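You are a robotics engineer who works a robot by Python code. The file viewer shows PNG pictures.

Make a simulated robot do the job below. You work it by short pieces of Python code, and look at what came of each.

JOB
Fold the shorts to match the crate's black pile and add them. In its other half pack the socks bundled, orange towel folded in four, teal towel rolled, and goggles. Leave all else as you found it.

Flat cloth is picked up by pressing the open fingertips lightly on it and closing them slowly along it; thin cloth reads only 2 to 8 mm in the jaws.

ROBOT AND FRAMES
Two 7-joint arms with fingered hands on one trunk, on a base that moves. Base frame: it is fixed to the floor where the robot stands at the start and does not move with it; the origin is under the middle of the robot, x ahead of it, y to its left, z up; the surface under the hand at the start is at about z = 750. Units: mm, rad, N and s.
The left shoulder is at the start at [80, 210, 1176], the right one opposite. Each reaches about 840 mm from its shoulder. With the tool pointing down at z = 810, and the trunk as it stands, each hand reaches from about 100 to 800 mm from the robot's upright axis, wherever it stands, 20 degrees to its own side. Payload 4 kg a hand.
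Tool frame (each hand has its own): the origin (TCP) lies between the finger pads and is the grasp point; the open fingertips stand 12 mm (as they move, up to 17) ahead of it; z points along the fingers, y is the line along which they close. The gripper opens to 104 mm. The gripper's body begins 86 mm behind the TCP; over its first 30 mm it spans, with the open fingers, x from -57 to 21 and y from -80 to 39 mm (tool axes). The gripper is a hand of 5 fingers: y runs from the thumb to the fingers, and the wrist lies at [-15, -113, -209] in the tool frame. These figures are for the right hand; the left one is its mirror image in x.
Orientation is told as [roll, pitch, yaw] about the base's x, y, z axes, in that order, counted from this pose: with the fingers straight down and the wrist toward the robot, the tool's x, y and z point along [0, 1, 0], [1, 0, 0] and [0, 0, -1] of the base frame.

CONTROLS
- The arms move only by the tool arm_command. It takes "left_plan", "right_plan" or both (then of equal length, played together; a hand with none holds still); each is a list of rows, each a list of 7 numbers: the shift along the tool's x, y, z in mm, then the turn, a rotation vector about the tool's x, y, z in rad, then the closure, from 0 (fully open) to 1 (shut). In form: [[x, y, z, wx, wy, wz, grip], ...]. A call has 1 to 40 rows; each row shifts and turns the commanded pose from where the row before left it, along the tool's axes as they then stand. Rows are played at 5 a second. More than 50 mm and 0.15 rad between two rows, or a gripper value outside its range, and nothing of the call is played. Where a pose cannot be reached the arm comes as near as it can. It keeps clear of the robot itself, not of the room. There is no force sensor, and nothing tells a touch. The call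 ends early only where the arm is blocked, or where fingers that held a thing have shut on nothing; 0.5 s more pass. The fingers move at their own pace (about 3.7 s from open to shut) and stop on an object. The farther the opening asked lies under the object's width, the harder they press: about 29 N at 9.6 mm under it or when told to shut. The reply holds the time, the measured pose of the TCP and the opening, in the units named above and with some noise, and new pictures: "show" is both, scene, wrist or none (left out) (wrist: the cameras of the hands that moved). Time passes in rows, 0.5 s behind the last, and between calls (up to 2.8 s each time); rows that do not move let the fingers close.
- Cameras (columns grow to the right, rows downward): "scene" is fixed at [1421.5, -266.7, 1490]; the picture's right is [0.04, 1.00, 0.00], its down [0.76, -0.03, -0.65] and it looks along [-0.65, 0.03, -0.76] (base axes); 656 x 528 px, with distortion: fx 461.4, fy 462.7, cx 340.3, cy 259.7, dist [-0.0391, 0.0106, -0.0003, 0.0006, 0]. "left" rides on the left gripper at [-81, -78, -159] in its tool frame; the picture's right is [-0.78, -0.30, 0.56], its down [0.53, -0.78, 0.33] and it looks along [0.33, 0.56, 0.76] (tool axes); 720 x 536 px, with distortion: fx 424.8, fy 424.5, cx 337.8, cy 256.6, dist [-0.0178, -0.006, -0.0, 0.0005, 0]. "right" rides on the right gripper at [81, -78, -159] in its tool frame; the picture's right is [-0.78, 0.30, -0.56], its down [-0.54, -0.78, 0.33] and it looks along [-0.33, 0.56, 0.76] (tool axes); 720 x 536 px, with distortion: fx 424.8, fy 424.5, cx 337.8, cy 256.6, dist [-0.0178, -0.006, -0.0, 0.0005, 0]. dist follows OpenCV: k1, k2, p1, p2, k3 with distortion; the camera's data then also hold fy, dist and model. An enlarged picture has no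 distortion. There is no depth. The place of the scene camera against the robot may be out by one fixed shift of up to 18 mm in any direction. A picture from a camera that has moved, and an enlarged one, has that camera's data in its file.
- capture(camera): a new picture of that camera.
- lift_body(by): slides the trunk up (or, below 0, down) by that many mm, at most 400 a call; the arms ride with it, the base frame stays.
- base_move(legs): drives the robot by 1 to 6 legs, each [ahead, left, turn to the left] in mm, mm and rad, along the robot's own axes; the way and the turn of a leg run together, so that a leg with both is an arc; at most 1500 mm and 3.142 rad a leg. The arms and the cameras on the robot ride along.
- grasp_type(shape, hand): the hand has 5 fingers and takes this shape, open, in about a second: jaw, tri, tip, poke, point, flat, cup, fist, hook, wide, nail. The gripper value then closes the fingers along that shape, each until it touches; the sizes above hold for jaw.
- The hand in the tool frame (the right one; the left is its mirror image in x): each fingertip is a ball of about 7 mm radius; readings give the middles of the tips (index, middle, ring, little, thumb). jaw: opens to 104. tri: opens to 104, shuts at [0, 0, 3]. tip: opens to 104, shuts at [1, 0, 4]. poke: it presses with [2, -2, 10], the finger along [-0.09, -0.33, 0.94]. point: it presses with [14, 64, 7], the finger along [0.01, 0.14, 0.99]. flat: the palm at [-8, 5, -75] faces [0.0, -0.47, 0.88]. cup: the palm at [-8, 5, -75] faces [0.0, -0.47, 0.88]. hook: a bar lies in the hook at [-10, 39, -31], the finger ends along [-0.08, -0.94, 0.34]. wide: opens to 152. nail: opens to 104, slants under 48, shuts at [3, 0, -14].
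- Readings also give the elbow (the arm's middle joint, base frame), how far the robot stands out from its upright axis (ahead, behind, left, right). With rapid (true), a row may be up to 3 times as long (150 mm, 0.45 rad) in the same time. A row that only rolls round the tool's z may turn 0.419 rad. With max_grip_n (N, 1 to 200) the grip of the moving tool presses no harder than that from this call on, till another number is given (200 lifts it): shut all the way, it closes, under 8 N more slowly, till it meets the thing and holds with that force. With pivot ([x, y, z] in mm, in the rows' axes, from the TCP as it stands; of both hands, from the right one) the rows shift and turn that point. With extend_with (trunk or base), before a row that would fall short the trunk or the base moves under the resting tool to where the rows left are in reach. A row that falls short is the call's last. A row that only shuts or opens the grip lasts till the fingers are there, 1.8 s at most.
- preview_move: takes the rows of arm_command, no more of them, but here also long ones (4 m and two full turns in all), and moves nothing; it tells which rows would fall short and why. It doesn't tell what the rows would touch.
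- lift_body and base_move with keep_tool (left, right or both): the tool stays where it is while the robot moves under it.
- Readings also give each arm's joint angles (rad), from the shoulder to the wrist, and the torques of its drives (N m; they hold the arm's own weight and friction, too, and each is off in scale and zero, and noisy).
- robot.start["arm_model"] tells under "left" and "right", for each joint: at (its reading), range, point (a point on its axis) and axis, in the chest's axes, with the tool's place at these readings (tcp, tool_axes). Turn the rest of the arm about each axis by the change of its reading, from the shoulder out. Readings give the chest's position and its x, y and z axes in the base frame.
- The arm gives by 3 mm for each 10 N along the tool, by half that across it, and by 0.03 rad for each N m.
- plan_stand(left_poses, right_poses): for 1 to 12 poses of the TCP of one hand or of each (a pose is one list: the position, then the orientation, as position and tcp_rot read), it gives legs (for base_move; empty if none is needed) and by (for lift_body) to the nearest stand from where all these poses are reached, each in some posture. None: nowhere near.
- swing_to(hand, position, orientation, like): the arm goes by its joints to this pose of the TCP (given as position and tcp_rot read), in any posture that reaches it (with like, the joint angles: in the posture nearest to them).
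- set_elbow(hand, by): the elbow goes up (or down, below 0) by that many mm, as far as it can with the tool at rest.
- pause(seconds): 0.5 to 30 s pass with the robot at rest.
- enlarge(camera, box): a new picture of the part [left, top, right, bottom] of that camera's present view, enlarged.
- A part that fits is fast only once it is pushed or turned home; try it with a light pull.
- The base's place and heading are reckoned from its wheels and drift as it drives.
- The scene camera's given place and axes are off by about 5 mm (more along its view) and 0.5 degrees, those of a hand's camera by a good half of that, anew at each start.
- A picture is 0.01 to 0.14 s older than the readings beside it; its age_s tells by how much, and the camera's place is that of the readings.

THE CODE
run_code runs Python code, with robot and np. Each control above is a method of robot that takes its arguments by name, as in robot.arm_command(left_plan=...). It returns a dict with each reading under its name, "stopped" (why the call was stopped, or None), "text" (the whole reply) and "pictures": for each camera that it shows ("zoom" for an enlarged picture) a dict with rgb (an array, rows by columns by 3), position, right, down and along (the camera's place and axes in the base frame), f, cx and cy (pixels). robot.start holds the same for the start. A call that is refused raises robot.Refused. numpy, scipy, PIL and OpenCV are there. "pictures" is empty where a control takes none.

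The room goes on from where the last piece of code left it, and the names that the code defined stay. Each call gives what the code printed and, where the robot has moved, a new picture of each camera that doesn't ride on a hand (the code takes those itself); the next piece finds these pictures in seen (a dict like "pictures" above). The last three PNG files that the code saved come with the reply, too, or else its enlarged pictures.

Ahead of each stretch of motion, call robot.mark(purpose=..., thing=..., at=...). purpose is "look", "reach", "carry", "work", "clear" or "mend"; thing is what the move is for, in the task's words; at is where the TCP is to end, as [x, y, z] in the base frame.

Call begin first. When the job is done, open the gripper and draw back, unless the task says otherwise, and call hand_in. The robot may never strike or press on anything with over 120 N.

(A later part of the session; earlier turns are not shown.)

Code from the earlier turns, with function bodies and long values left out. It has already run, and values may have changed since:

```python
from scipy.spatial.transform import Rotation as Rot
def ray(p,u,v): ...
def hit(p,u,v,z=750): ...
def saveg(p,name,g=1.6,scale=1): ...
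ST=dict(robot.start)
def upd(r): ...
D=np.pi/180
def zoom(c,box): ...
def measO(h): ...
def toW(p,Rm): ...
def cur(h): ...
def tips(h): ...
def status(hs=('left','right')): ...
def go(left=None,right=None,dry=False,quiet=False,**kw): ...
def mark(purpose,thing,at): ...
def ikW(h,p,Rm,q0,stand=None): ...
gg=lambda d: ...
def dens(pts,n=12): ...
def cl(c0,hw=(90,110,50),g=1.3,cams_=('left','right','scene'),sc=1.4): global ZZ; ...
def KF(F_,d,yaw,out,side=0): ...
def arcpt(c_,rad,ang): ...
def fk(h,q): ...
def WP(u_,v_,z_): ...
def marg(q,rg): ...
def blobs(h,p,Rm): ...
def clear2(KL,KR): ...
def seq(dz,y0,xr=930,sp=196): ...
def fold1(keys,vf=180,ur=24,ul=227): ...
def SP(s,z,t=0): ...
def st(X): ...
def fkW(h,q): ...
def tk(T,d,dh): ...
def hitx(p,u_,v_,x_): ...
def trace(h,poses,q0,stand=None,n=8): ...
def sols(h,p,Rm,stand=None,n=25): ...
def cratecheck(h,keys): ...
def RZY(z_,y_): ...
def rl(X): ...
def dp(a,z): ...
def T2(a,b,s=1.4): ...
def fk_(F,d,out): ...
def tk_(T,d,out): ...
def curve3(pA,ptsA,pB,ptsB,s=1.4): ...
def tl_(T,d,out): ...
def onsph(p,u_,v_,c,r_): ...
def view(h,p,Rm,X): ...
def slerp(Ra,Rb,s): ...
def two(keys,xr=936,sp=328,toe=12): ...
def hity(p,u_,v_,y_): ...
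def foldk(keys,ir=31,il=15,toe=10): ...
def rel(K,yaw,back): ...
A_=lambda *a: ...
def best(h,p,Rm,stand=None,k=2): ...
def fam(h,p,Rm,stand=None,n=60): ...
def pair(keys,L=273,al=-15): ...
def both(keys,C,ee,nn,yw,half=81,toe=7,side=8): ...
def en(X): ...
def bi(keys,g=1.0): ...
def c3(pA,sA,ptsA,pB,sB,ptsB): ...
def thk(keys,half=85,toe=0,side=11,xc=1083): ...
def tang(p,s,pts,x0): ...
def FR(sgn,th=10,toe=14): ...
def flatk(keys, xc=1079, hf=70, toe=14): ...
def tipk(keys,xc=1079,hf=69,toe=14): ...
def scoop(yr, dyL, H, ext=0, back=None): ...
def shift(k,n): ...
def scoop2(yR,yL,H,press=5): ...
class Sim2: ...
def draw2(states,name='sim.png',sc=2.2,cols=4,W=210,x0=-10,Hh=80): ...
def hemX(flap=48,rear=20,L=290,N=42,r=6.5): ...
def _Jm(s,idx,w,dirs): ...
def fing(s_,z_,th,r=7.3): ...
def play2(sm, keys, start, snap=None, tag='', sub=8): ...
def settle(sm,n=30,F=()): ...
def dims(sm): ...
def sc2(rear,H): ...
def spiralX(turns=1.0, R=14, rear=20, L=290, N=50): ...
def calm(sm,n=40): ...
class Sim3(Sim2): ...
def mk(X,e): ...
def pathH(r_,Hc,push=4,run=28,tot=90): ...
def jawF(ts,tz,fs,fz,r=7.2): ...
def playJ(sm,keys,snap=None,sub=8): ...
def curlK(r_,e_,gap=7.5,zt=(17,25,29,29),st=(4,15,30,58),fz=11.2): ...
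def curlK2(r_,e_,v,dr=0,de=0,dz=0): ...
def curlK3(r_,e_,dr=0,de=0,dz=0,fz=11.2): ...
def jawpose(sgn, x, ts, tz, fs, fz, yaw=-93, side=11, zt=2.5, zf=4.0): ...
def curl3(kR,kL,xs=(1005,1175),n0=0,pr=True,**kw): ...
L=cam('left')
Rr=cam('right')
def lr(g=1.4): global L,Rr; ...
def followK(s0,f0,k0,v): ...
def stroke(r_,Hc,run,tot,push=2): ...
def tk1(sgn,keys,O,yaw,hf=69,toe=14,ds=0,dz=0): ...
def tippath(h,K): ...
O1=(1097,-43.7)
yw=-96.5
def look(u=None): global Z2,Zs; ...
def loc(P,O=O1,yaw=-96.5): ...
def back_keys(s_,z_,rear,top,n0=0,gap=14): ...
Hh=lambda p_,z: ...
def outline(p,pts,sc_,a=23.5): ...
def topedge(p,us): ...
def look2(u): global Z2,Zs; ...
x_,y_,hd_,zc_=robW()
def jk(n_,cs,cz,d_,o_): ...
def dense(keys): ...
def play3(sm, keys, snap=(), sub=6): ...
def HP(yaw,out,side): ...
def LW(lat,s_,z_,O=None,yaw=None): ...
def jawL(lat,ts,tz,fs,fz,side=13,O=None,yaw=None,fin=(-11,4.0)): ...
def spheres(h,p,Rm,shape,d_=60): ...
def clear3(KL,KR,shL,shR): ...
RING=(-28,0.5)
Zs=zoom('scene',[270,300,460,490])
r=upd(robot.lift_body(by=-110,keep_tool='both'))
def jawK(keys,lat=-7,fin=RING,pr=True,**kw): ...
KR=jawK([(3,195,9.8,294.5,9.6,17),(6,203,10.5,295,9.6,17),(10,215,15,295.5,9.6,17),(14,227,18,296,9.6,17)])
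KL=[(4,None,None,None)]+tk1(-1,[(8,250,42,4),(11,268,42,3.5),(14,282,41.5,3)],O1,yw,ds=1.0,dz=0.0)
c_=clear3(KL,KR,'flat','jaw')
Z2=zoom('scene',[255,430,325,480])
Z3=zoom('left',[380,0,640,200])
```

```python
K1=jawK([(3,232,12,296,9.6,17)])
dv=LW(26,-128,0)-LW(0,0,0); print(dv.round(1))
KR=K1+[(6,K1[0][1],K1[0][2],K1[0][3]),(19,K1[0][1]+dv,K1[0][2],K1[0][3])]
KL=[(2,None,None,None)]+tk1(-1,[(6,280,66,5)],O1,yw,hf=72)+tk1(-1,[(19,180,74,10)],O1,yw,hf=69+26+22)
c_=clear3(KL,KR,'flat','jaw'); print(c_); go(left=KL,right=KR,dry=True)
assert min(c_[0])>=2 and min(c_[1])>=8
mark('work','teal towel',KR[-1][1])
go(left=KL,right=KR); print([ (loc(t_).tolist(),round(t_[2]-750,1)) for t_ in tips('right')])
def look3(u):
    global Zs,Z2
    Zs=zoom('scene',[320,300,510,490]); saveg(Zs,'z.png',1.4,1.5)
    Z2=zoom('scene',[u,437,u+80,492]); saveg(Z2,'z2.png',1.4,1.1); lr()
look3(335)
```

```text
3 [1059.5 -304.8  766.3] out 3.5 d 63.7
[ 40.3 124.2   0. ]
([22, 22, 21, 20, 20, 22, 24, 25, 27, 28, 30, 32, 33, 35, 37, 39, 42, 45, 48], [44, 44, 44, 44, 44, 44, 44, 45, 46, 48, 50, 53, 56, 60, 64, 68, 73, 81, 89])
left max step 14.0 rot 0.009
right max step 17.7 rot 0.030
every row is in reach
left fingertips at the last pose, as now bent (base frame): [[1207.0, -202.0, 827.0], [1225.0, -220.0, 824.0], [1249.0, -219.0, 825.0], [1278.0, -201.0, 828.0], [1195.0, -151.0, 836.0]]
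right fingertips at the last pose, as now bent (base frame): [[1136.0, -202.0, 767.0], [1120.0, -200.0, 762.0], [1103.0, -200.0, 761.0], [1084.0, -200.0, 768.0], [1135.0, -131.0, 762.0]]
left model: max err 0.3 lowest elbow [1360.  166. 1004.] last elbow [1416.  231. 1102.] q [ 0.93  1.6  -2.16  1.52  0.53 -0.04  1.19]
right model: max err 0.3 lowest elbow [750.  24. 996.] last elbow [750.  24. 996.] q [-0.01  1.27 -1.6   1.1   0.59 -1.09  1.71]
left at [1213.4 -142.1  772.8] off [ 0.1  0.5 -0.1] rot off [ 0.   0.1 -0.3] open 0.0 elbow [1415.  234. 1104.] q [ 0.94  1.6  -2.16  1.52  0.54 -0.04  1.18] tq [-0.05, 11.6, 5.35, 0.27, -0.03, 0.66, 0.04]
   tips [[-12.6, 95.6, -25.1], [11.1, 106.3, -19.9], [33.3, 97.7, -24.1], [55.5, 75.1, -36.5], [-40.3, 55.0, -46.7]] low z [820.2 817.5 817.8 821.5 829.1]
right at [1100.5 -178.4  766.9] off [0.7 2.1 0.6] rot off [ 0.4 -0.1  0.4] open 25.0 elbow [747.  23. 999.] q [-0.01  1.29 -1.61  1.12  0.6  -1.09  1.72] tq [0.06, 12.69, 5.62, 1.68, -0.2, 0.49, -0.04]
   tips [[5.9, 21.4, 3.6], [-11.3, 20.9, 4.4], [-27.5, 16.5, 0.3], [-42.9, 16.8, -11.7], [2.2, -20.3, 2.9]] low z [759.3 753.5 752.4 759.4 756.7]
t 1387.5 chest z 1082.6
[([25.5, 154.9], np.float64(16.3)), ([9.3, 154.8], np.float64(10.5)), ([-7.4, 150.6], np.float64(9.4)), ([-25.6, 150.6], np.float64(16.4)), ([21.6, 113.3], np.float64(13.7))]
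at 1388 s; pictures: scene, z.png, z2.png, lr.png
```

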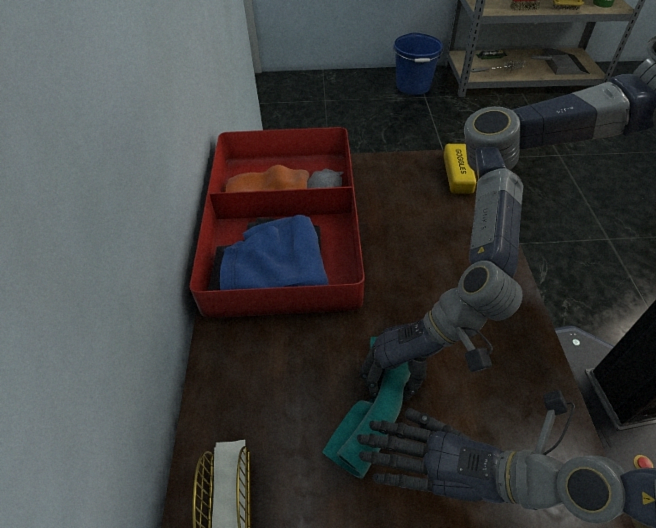

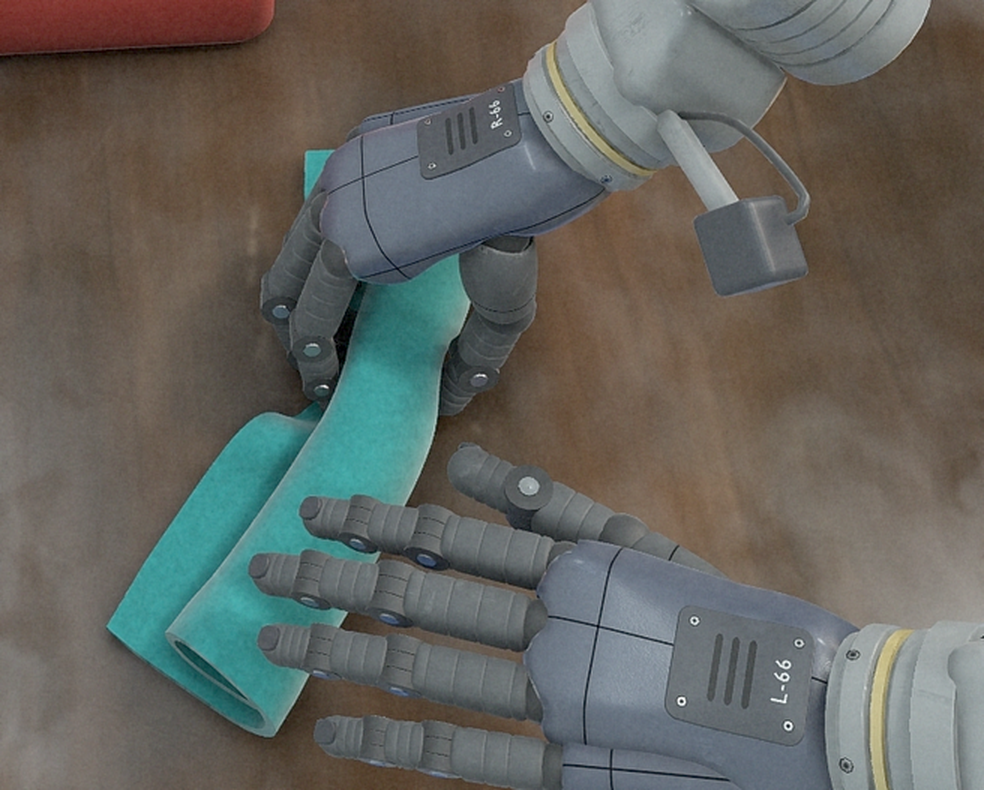

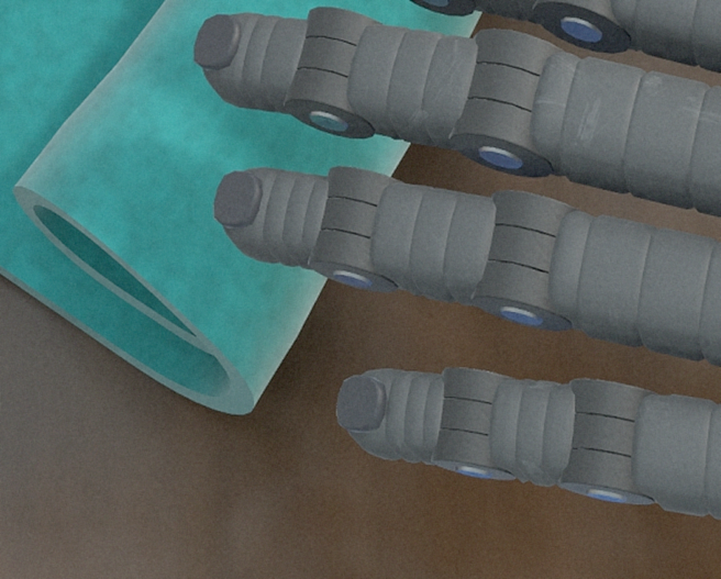

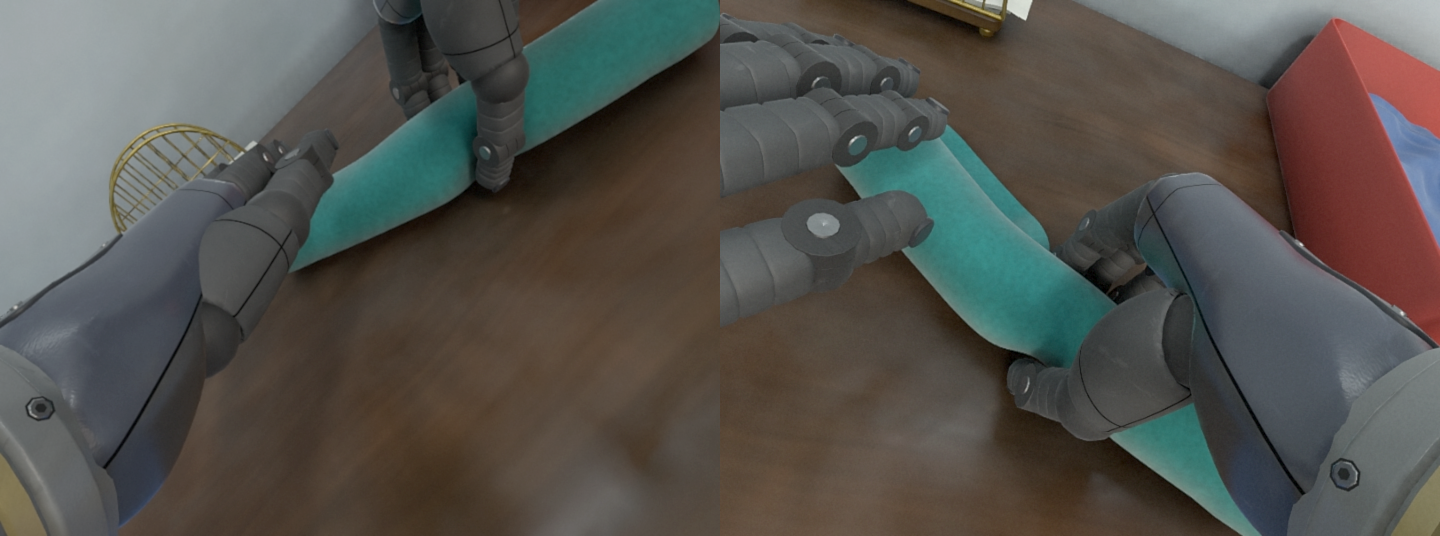

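```python
Z1=zoom('scene',[350,330,440,430]); saveg(Z1,'z1.png',1.7,1.4)
Z2=zoom('scene',[315,420,395,490]); saveg(Z2,'z2.png',1.5,1.3)
Z3=zoom('left',[330,0,720,260]); saveg(Z3,'z3.png',1.4,1.4)
for p_ in [(465,290),(440,400),(428,460),(408,505),(300,690),(276,735)]: print('rear',Hh(p_,769).round())
for p_ in [(363,300),(340,380),(290,470),(230,550),(166,632)]: print('front',Hh(p_,771).round())
for p_ in [(305,151),(306,200),(318,405),(268,412),(200,480),(108,628)]: print('far',Hh(p_,754).round())
for p_ in [(690,55),(600,105),(530,148),(440,205),(360,240),(300,268)]: print('rear-bottom, left cam',hit(L,*p_,760).round())
```

```text
rear [1064. -143.  769.]
rear [1110. -160.  769.]
rear [1134. -167.  769.]
rear [1151. -177.  769.]
rear [1215. -224.  769.]
rear [1230. -233.  769.]
front [1067. -186.  771.]
front [1101. -198.  771.]
front [1136. -221.  771.]
front [1165. -245.  771.]
front [1194. -270.  771.]
far [ 987. -201.  754.]
far [1011. -203.  754.]
far [1103. -206.  754.]
far [1105. -226.  754.]
far [1132. -255.  754.]
far [1186. -292.  754.]
rear-bottom, left cam [1014. -125.  760.]
rear-bottom, left cam [1049. -143.  760.]
rear-bottom, left cam [1083. -156.  760.]
rear-bottom, left cam [1132. -174.  760.]
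rear-bottom, left cam [1174. -204.  760.]
rear-bottom, left cam [1214. -229.  760.]
at 1388 s; pictures: z1.png, z2.png, z3.png
```

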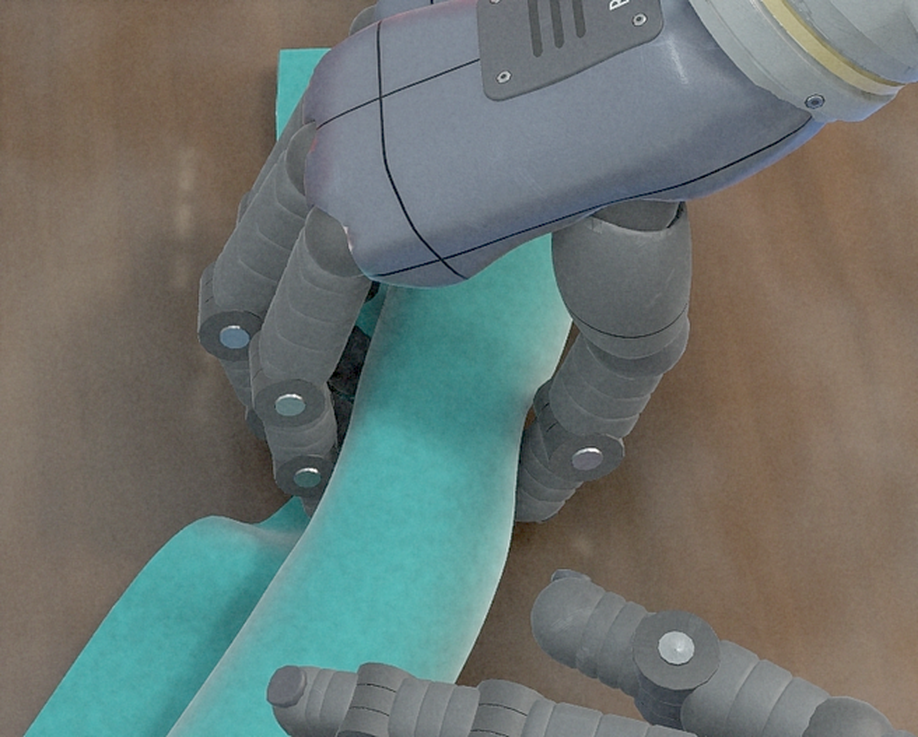

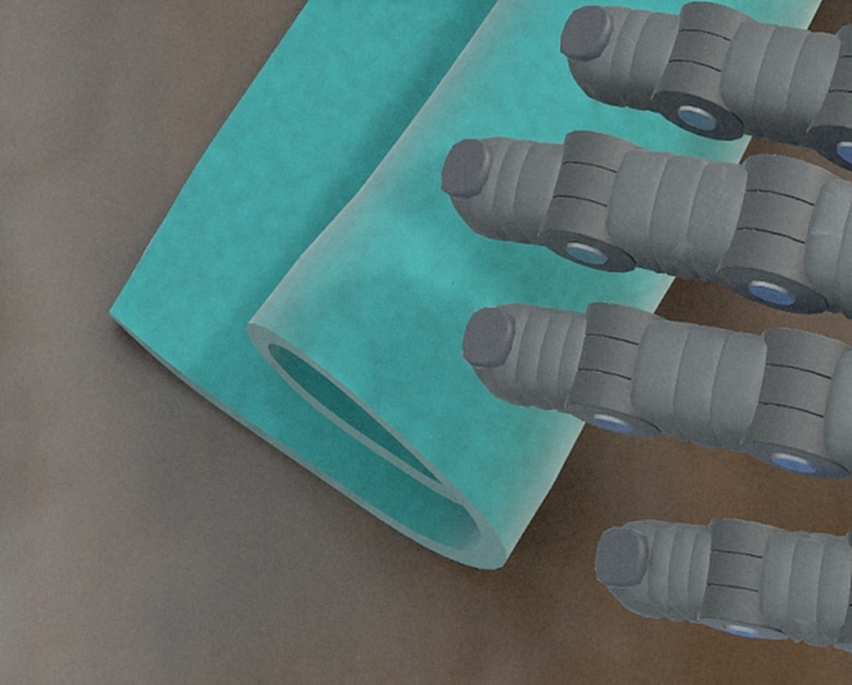

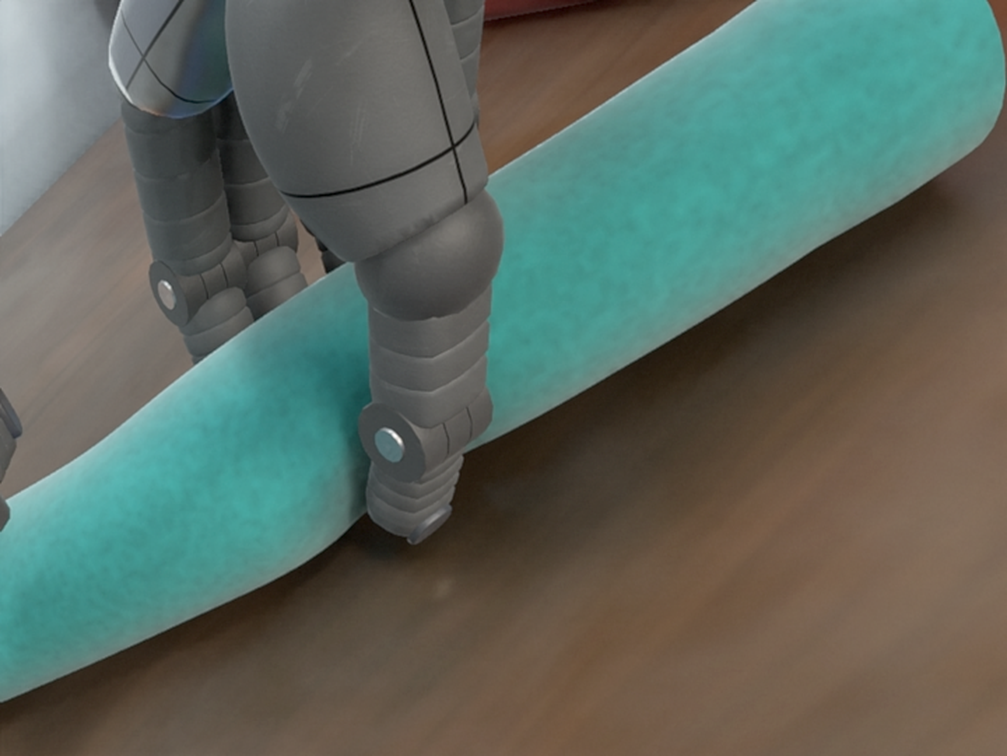

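```python
T0=tips('right')[4].copy(); print(T0.round(1)); O2=(T0[0],T0[1]); yw2=-115
OFFR=A_(0.9,2.0,0.2)
def thK(keys,yaw=-96.5,side=17):
    K=[]
    for k in keys:
        n_,s_,z_,o_,d_=k[:5]; Rm=HP(k[5] if len(k)>5 else yaw,o_,k[6] if len(k)>6 else side); p_=LW(0,s_,z_,O2,yw2)-Rm@A_(0,-d_/2,2.5)-OFFR; K.append((n_,p_,Rm,gg(d_)))
        print(n_,p_.round(1),'ring z %.1f'%((p_+Rm@A_(-28,d_/2,0.5))[2]-750))
    return K
KR=thK([(1,-10,12,3.2,68),(5,0,11.5,4,69),(7,2.5,12,7,72),(10,11.5,21,4,72),(13,26,33,0,72),(15,38,39,-2,72)])
KR[0]=(1,cur('right')[0]+A_(0,-1,0),KR[0][2],KR[0][3])
c_=clear3(None,KR,'flat','jaw'); print(c_); go(right=KR,dry=True)
assert min(c_[0])>=2 and min(c_[1])>=8
mark('work','teal towel',KR[-1][1])
go(right=KR,max_grip_n=200); print([ (loc(t_,O2,yw2).tolist(),round(t_[2]-750,1)) for t_ in tips('right')]); look3(315)
```

```text
[1105.6 -158.7  763.7]
1 [1104.4 -185.2  766.1] ring z 9.3
5 [1100.1 -194.7  766.1] ring z 9.9
7 [1098.9 -198.1  768.6] ring z 14.3
10 [1095.1 -206.6  775.7] ring z 19.6
13 [1088.9 -220.   785.2] ring z 26.5
15 [1083.8 -230.9  789.9] ring z 30.0
([48, 47, 45, 44, 43, 44, 44, 43, 43, 43, 44, 46, 48, 52, 56], [89, 89, 88, 88, 87, 87, 87, 85, 84, 82, 80, 78, 77, 75, 72])
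right max step 6.7 rot 0.026
every row is in reach
right fingertips at the last pose, as now bent (base frame): [[1123.0, -239.0, 787.0], [1107.0, -236.0, 782.0], [1089.0, -231.0, 781.0], [1072.0, -231.0, 788.0], [1121.0, -196.0, 789.0]]
right model: max err 0.3 lowest elbow [750.  24. 999.] last elbow [ 754.   20. 1015.] q [-0.02  1.34 -1.52  0.89  0.83 -1.02  1.43]
right at [1085.5 -228.7  789.9] off [ 1.7  2.2 -0. ] rot off [ 0.5 -0.5  0.4] open 58.7 elbow [ 750.   19. 1016.] q [-0.02  1.35 -1.51  0.9   0.84 -1.02  1.43] tq [0.64, 15.08, 5.48, 1.85, -0.43, 0.63, -0.02]
   tips [[6.7, 36.0, 3.9], [-11.3, 35.4, 3.8], [-27.3, 37.0, 0.1], [-42.9, 39.7, -11.8], [-0.3, -36.0, 4.0]] low z [779.6 774.3 773.  779.5 780.6]
t 1390.9 chest z 1083.1
[([30.2, 103.4], np.float64(36.6)), ([13.6, 108.2], np.float64(31.3)), ([-1.4, 115.0], np.float64(30.0)), ([-17.8, 123.8], np.float64(36.5)), ([0.5, 37.4], np.float64(37.6))]
at 1391 s; pictures: scene, z.png, z2.png, lr.png
```

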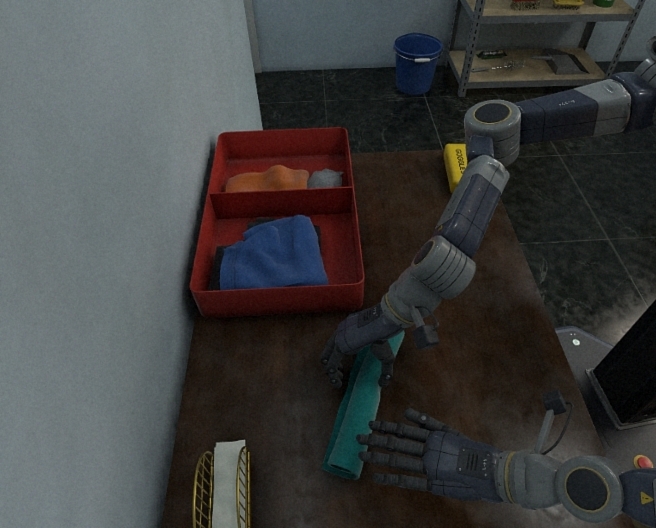

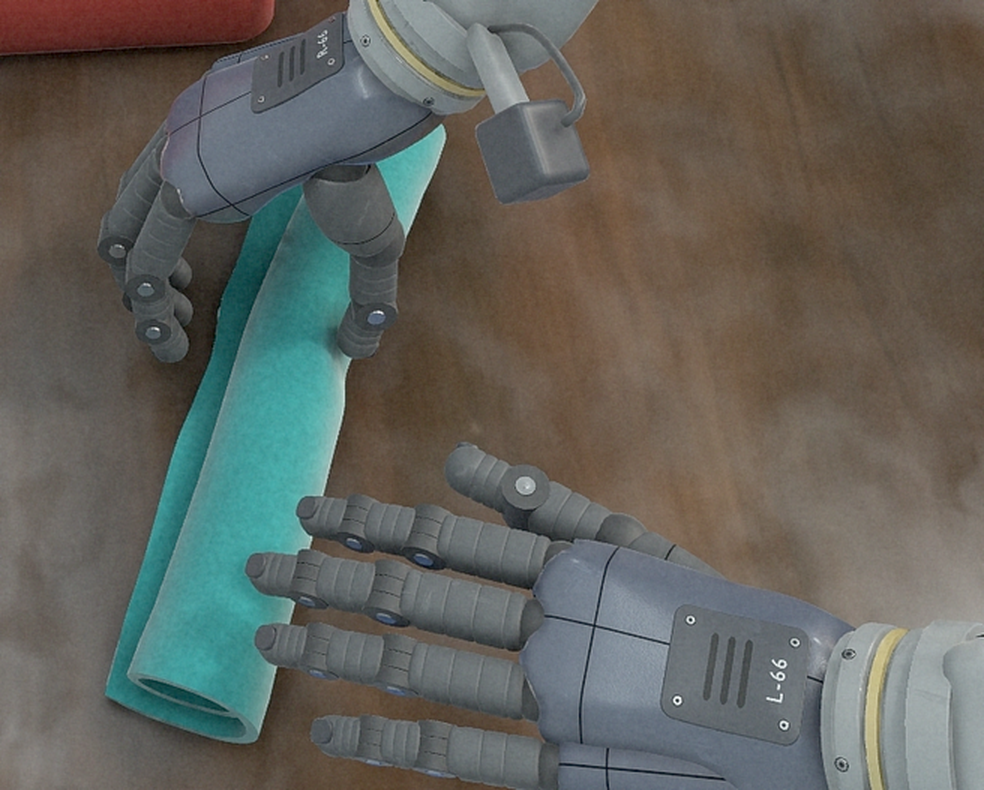

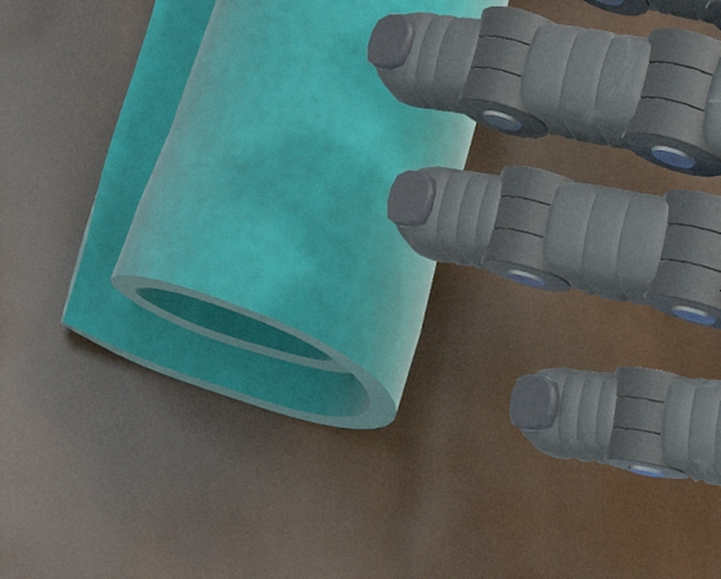

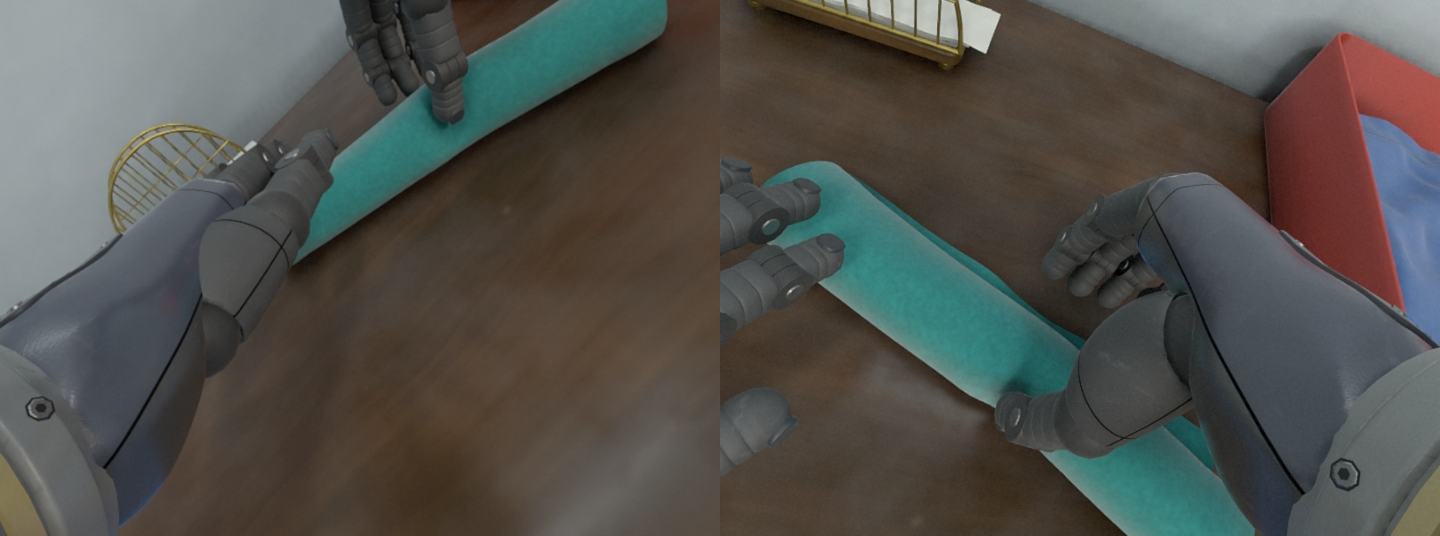

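```python
for p_ in [(445,135),(412,230),(346,380),(335,450),(320,500),(275,680),(259,738)]: print('rear',loc(Hh(p_,770),O2,yw2),Hh(p_,770).round())
for p_ in [(300,200),(262,285),(232,370),(200,470),(165,580),(127,678)]: print('front',loc(Hh(p_,772),O2,yw2),Hh(p_,772).round())
for p_ in [(250,220),(220,310),(205,370),(170,460),(135,580),(106,695)]: print('far',loc(Hh(p_,755),O2,yw2),Hh(p_,755).round())
print('right end (left cam)',hit(L,665,30,762).round(),hit(L,660,5,780).round())
def outline2(p,pts,sc_,O,yaw,a=23.5):
    f=A_(np.cos(yaw*D),np.sin(yaw*D),0); o=np.array(p['position'],float); out=[]
    for u_,v_ in pts:
        r_=ray(p,u_,v_); so=(o[:2]-np.array(O))@f[:2]; ds_=r_@f; dz_=r_[2]; n_=np.array([-dz_,ds_]); n_/=np.linalg.norm(n_)
        c0=n_@np.array([so,o[2]-750]); bs=np.linspace(10,30,401); sup=n_[0]*sc_+n_[1]*bs+np.sqrt((a*n_[0])**2+(bs*n_[1])**2)
        b_=bs[np.abs(sup-c0).argmin()]; P=o+r_*((sc_-so)/ds_); out.append((round(loc(P,O,yaw)[0]),round(2*float(b_),1)))
    return out
print(outline2(L,topedge(L,[345,360,375,480,500,520,540]),55,O2,yw2))
```

```text
rear [-110.6   33. ] [ 991. -142.  770.]
rear [-61.6  32. ] [1036. -162.  770.]
rear [11.2 35.7] [1101. -196.  770.]
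rear [39.6 30.2] [1129. -203.  770.]
rear [60.1 28.9] [1148. -210.  770.]
rear [127.1  21.8] [1212. -232.  770.]
rear [147.3  20.2] [1231. -239.  770.]
front [-56.   79.7] [1021. -207.  772.]
front [-13.4  80.5] [1059. -226.  772.]
front [25.3 78.4] [1095. -240.  772.]
front [67.4 74.9] [1135. -255.  772.]
front [110.4  71.3] [1176. -270.  772.]
front [147.1  70.5] [1209. -285.  772.]
far [-48.1  98.7] [1020. -228.  755.]
far [-4.6 95.2] [1061. -243.  755.]
far [22.1 91.1] [1087. -251.  755.]
far [61.8 89.8] [1124. -266.  755.]
far [109.4  84.1] [1169. -281.  755.]
far [151.   77.5] [1210. -293.  755.]
right end (left cam) [1000. -146.  762.] [1006. -141.  780.]
[(66, 40.1), (54, 41.2), (42, 42.8), (-26, 44.8), (-37, 43.5), (-48, 42.7), (-58, 42.5)]
at 1391 s; pictures: none, as the robot has not moved
```

```python
def tkL(keys,lat,yawH=-100):
    K=[]
    for n_,s_,z_,th in keys:
        Rm=Rot.from_euler('z',(yawH+90)*D).as_matrix()@FR(-1,th,14); K.append((n_,LW(lat,s_,z_,O2,yw2)-Rm@A_(11,106,-19.3)+A_(0,-1,0),Rm,0.0))
    return K
print('left tip now',loc(tips('left')[1],O2,yw2),tips('left')[1][2]-750)
rL=27.0
KL=tkL([(4,rL-12,52,15),(7,rL-15,22,19),(9,rL-11,8.5,20),(11,rL-3,9,20),(14,rL+7,21,19),(17,rL+21,33,16),(19,rL+31,38.5,14)],80)
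KR=[(11,None,None,None)]+thK([(14,52,44.5,-2,72),(17,70,47,-2,72),(19,81,46.5,-2,72)])
c_=clear3(KL,KR,'flat','jaw'); print(c_); go(left=KL,right=KR,dry=True); print(tippath('left',KL).round().tolist())
assert min(c_[0])>=2 and min(c_[1])>=8
mark('work','teal towel',KR[-1][1])
go(left=KL,right=KR); print([ (loc(t_,O2,yw2).tolist(),round(t_[2]-750,1)) for t_ in tips('right')]); look3(300)
```

```text
left tip now [111.6  33.1] 74.31747576824671
14 [1077.9 -243.6  795.4] ring z 35.5
17 [1070.3 -259.9  797.9] ring z 38.0
19 [1065.6 -269.9  797.4] ring z 37.5
([53, 52, 52, 50, 51, 51, 53, 54, 54, 52, 51, 50, 50, 50, 50, 50, 50, 50, 50], [72, 72, 72, 72, 72, 72, 72, 72, 72, 72, 72, 71, 69, 66, 64, 62, 59, 57, 54])
left max step 12.3 rot 0.027
right max step 6.3 rot 0.000
every row is in reach
left fingertips at the last pose, as now bent (base frame): [[1169.0, -213.0, 792.0], [1186.0, -232.0, 789.0], [1210.0, -232.0, 789.0], [1240.0, -217.0, 794.0], [1160.0, -162.0, 805.0]]
right fingertips at the last pose, as now bent (base frame): [[1105.0, -293.0, 794.0], [1089.0, -292.0, 789.0], [1072.0, -292.0, 788.0], [1053.0, -293.0, 794.0], [1104.0, -221.0, 795.0]]
left model: max err 0.3 lowest elbow [1390.  187. 1106.] last elbow [1390.  187. 1106.] q [ 0.76  1.6  -2.26  1.42  0.6  -0.    1.22]
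right model: max err 0.1 lowest elbow [ 754.   19. 1016.] last elbow [ 758.   18. 1021.] q [-0.03  1.36 -1.48  0.73  0.91 -0.96  1.27]
[[1186.0, -226.0, 820.0], [1179.0, -217.0, 815.0], [1175.0, -211.0, 809.0], [1172.0, -207.0, 802.0], [1172.0, -205.0, 793.0], [1173.0, -204.0, 782.0], [1173.0, -204.0, 772.0], [1172.0, -206.0, 764.0], [1171.0, -208.0, 758.0], [1170.0, -211.0, 759.0], [1168.0, -215.0, 759.0], [1167.0, -218.0, 762.0], [1165.0, -221.0, 767.0], [1164.0, -224.0, 771.0], [1162.0, -228.0, 775.0], [1160.0, -233.0, 780.0], [1158.0, -237.0, 783.0], [1156.0, -242.0, 786.0], [1154.0, -246.0, 788.0]]
left at [1181.  -150.5  743.3] off [ 0.7  0.4 -0.9] rot off [ 0.2 -0.2 -0.3] open 0.0 elbow [1389.  189. 1109.] q [ 0.77  1.61 -2.26  1.44  0.6  -0.    1.21] tq [0.83, 11.4, 5.44, -0.14, -0.13, 0.48, -0.04]
   tips [[-12.6, 95.6, -25.1], [11.1, 106.3, -19.9], [33.3, 97.7, -24.1], [55.5, 75.1, -36.5], [-40.3, 55.0, -46.7]] low z [784.6 780.8 781.6 786.8 797.2]
right at [1067.2 -268.5  797. ] off [ 1.5  1.4 -0.4] rot off [ 0.5 -0.5  0.3] open 58.7 elbow [ 755.   19. 1019.] q [-0.03  1.36 -1.46  0.74  0.91 -0.96  1.27] tq [0.37, 16.0, 5.05, 1.53, -0.33, 1.03, -0.02]
   tips [[6.7, 36.0, 3.9], [-11.3, 35.4, 3.8], [-27.3, 37.0, 0.1], [-42.9, 39.7, -11.8], [0.4, -37.0, 3.3]] low z [786.7 781.4 780.1 786.7 788.6]
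t 1395.3 chest z 1083.1
[([30.3, 147.3], np.float64(43.7)), ([13.8, 152.0], np.float64(38.4)), ([-1.2, 158.8], np.float64(37.1)), ([-17.7, 167.6], np.float64(43.7)), ([0.9, 80.2], np.float64(45.6))]
at 1395 s; pictures: scene, z.png, z2.png, lr.png
```

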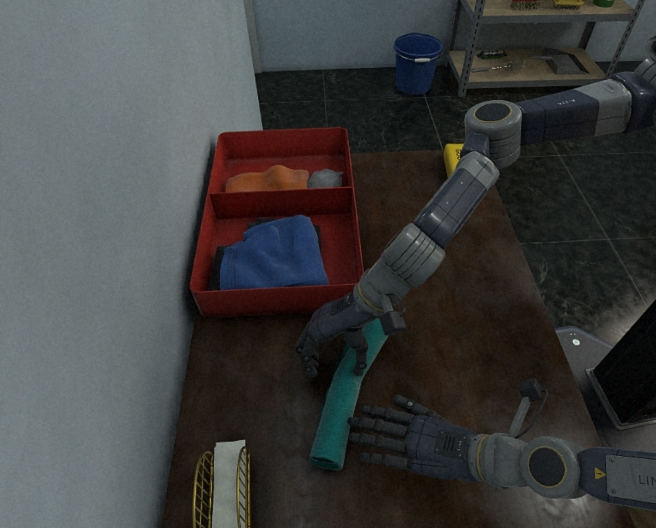

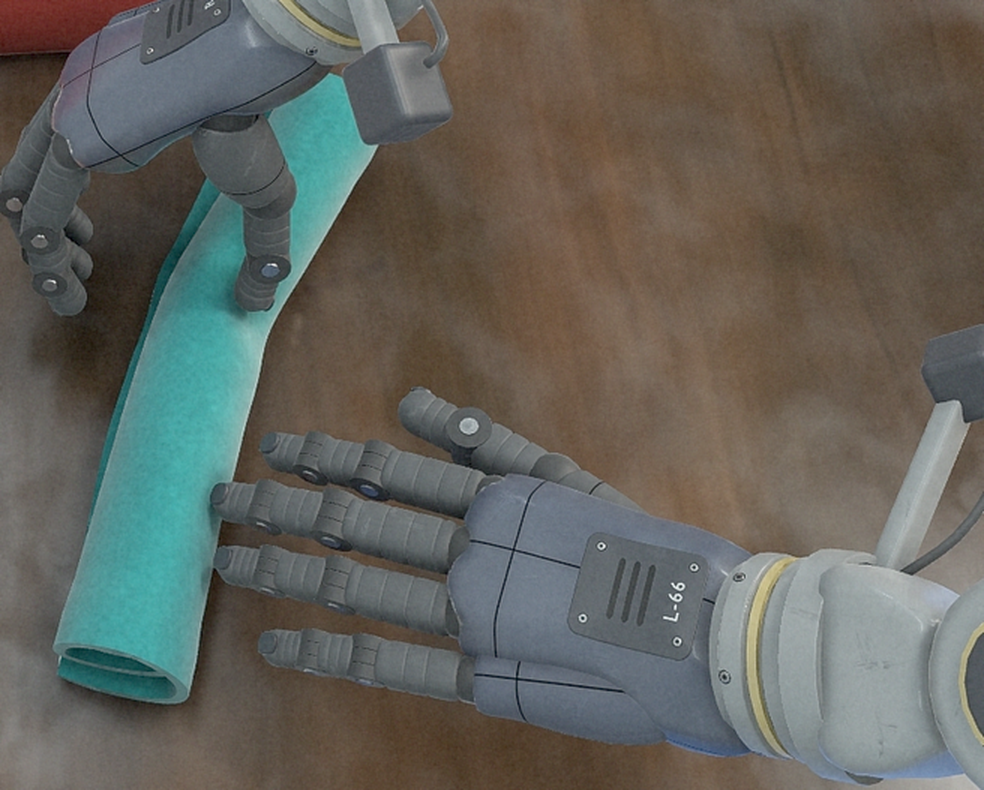

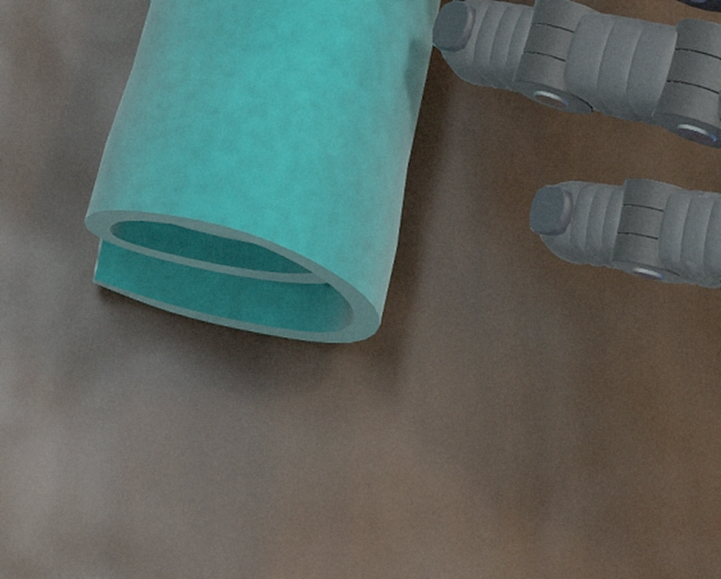

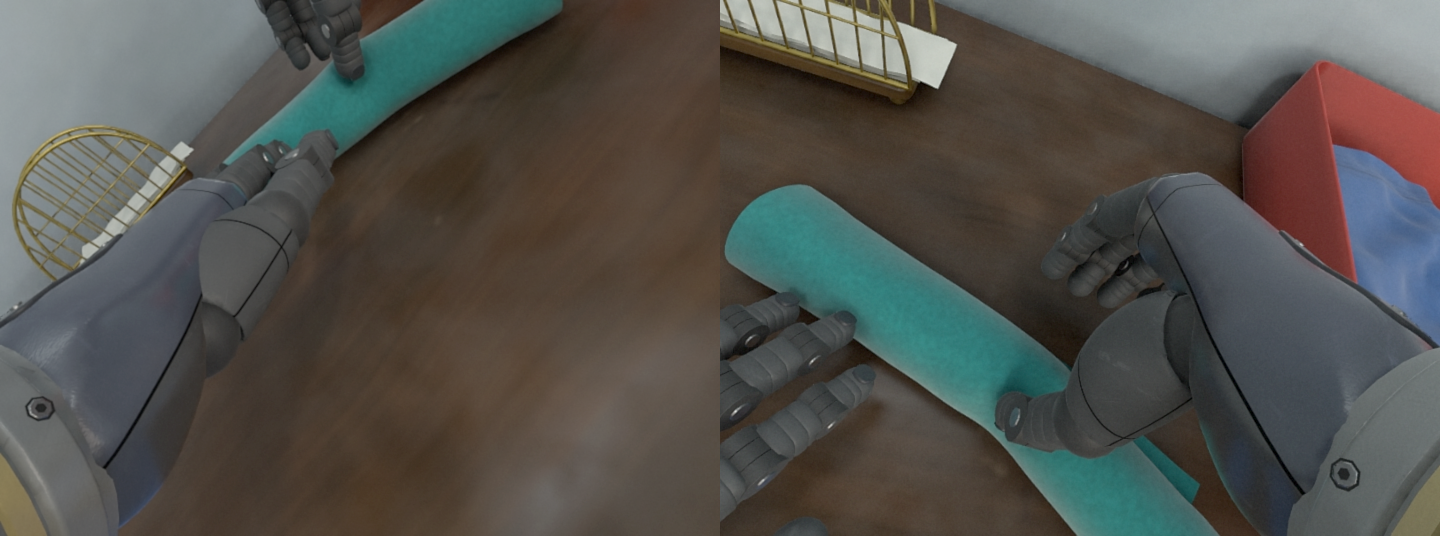

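```python
for p_ in [(376,148),(335,220),(268,335),(250,420),(233,485),(205,610),(189,695)]: print('rear',loc(Hh(p_,770),O2,yw2),Hh(p_,770).round())
for p_ in [(272,112),(220,197),(172,275),(140,360),(100,500),(54,652)]: print('front',loc(Hh(p_,772),O2,yw2),Hh(p_,772).round())
for p_ in [(207,180),(160,272),(135,360),(95,500),(58,676)]: print('far',loc(Hh(p_,755),O2,yw2),Hh(p_,755).round())
print('right far corner',hit(Rr,1199-720,487,755).round(),loc(hit(Rr,1199-720,487,755),O2,yw2),'right end',hit(L,562,8,760).round(),loc(hit(L,562,8,760),O2,yw2))
qR=np.array(ST['right_joint angles'])
for zc in (1083,1040):
  for yaw,o_,sd in ((-180,18,40),(-165,18,40),(-165,18,33),(-180,18,33),(-165,10,33),(-180,25,45)):
    Rm=HP(yaw,o_,sd); p_=A_(505,-350,777); q_,e_,el=ikW('right',p_,Rm,[0.4,1.15,-1.3,0.5,0,-0.9,2.3],(x_,y_,hd_,zc))
    B1=spheres('right',p_,Rm,'jaw',60); walls=[((451,457),(-522,-213)),((668,676),(-522,-213)),((451,934),(-219,-213)),((451,934),(-524,-518))]
    cw=[round(min(np.linalg.norm(b-np.clip(b,[xr_[0],yr_[0],750],[xr_[1],yr_[1],832]))-rb for b,rb in B1)) for xr_,yr_ in walls]
    print(zc,yaw,o_,sd,'err %.1f'%e_,q_.round(2),el.round(),cw)
```

```text
rear [-93.2  58.5] [ 996. -172.  770.]
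rear [-53.8  63.2] [1030. -193.  770.]
rear [ 5.1 70.8] [1080. -225.  770.]
rear [40.9 64.7] [1115. -235.  770.]
rear [67.3 61.4] [1141. -243.  770.]
rear [114.2  53.9] [1186. -256.  770.]
rear [143.5  48.2] [1215. -263.  770.]
front [-91.9 105.8] [ 978. -216.  772.]
front [-44.5 111.3] [1018. -241.  772.]
front [ -3.6 116.1] [1053. -262.  772.]
front [ 35.2 113.6] [1090. -277.  772.]
front [ 92.5 105.4] [1145. -293.  772.]
front [149.   98.2] [1199. -311.  772.]
far [-59.1 123. ] [1000. -245.  755.]
far [-11.  124.8] [1043. -267.  755.]
far [ 28.9 118.9] [1082. -279.  755.]
far [ 87.5 110.4] [1138. -296.  755.]
far [151.6  96.3] [1202. -310.  755.]
right far corner [ 961. -228.  755.] [-101.6  124. ] right end [ 991. -172.  760.] [-98.6  60.7]
1083 -180 18 40 err 0.0 [ 0.6   1.11 -1.35  0.64 -0.11 -1.1   2.37] [591.  82. 948.] [-5, 5, -7, 153]
1083 -165 18 40 err 0.0 [ 0.81  1.08 -1.41  0.84 -0.12 -0.86  2.23] [550. 119. 939.] [-12, 36, -18, 146]
1083 -165 18 33 err 0.1 [ 0.74  1.11 -1.37  0.78 -0.01 -0.95  2.08] [561. 103. 949.] [-11, 35, -4, 146]
1083 -180 18 33 err 0.1 [ 0.52  1.16 -1.32  0.53 -0.01 -1.14  2.23] [608.  66. 960.] [-4, 19, 10, 153]
1083 -165 10 33 err 0.2 [ 0.75  1.13 -1.29  0.77  0.15 -0.92  1.96] [557. 104. 952.] [-13, 60, 5, 146]
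1083 -180 25 45 err 0.1 [ 0.61  1.07 -1.44  0.64 -0.27 -1.09  2.52] [592.  87. 939.] [-5, -20, -33, 154]
1040 -180 18 40 err 0.1 [ 0.65  1.16 -1.33  0.76 -0.06 -1.17  2.28] [577.  83. 918.] [-5, 5, -7, 153]
1040 -165 18 40 err 0.0 [ 0.84  1.13 -1.37  0.94 -0.04 -0.93  2.13] [539. 121. 909.] [-12, 36, -18, 146]
1040 -165 18 33 err 0.2 [ 0.77  1.17 -1.34  0.87  0.05 -1.02  2.  ] [550. 104. 920.] [-11, 35, -4, 146]
1040 -180 18 33 err 0.1 [ 0.57  1.21 -1.3   0.65  0.02 -1.22  2.16] [593.  67. 931.] [-4, 19, 10, 153]
1040 -165 10 33 err 0.0 [ 0.78  1.19 -1.27  0.85  0.21 -1.01  1.89] [548. 103. 924.] [-13, 60, 5, 146]
1040 -180 25 45 err 0.1 [ 0.67  1.12 -1.42  0.78 -0.23 -1.16  2.42] [575.  90. 908.] [-5, -20, -33, 154]
at 1395 s; pictures: none, as the robot has not moved
```

```python
Z1=zoom('scene',[280,300,400,390]); saveg(Z1,'z1.png',1.7,1.5)
Z3=zoom('left',[220,0,400,110]); saveg(Z3,'z3.png',1.6,1.3)
pT,RT=toW(*measO('right'))
def ontool(p,u_,v_,xt):
    o=RT.T@(np.array(p['position'])-pT); r_=RT.T@ray(p,u_,v_); return (o+r_*(xt-o[0])/r_[0]).round(1)
print('view dir in tool',(RT.T@ray(Zs,40,170)).round(2))
for nm,p_,xt in (('index DIP cap',(50,285),14),('index PIP cap',(40,240),15),('middle PIP cap',(14,203),-2),('index tip',(68,297),6),('thumb tip',(254,292),0),('thumb IP cap',(270,270),10)): print(nm,ontool(Zs,p_[0]/1.5,p_[1]/1.5,xt))
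```

```text
view dir in tool [-0.7   0.13  0.7 ]
index DIP cap [14.  40.3 -8.4]
index PIP cap [ 15.   42.4 -33. ]
middle PIP cap [ -2.   54.7 -35.4]
index tip [ 6.  35.1  6. ]
thumb tip [  0.  -37.9   5.7]
thumb IP cap [ 10.  -44.6 -16.5]
at 1395 s; pictures: z1.png, z3.png
```

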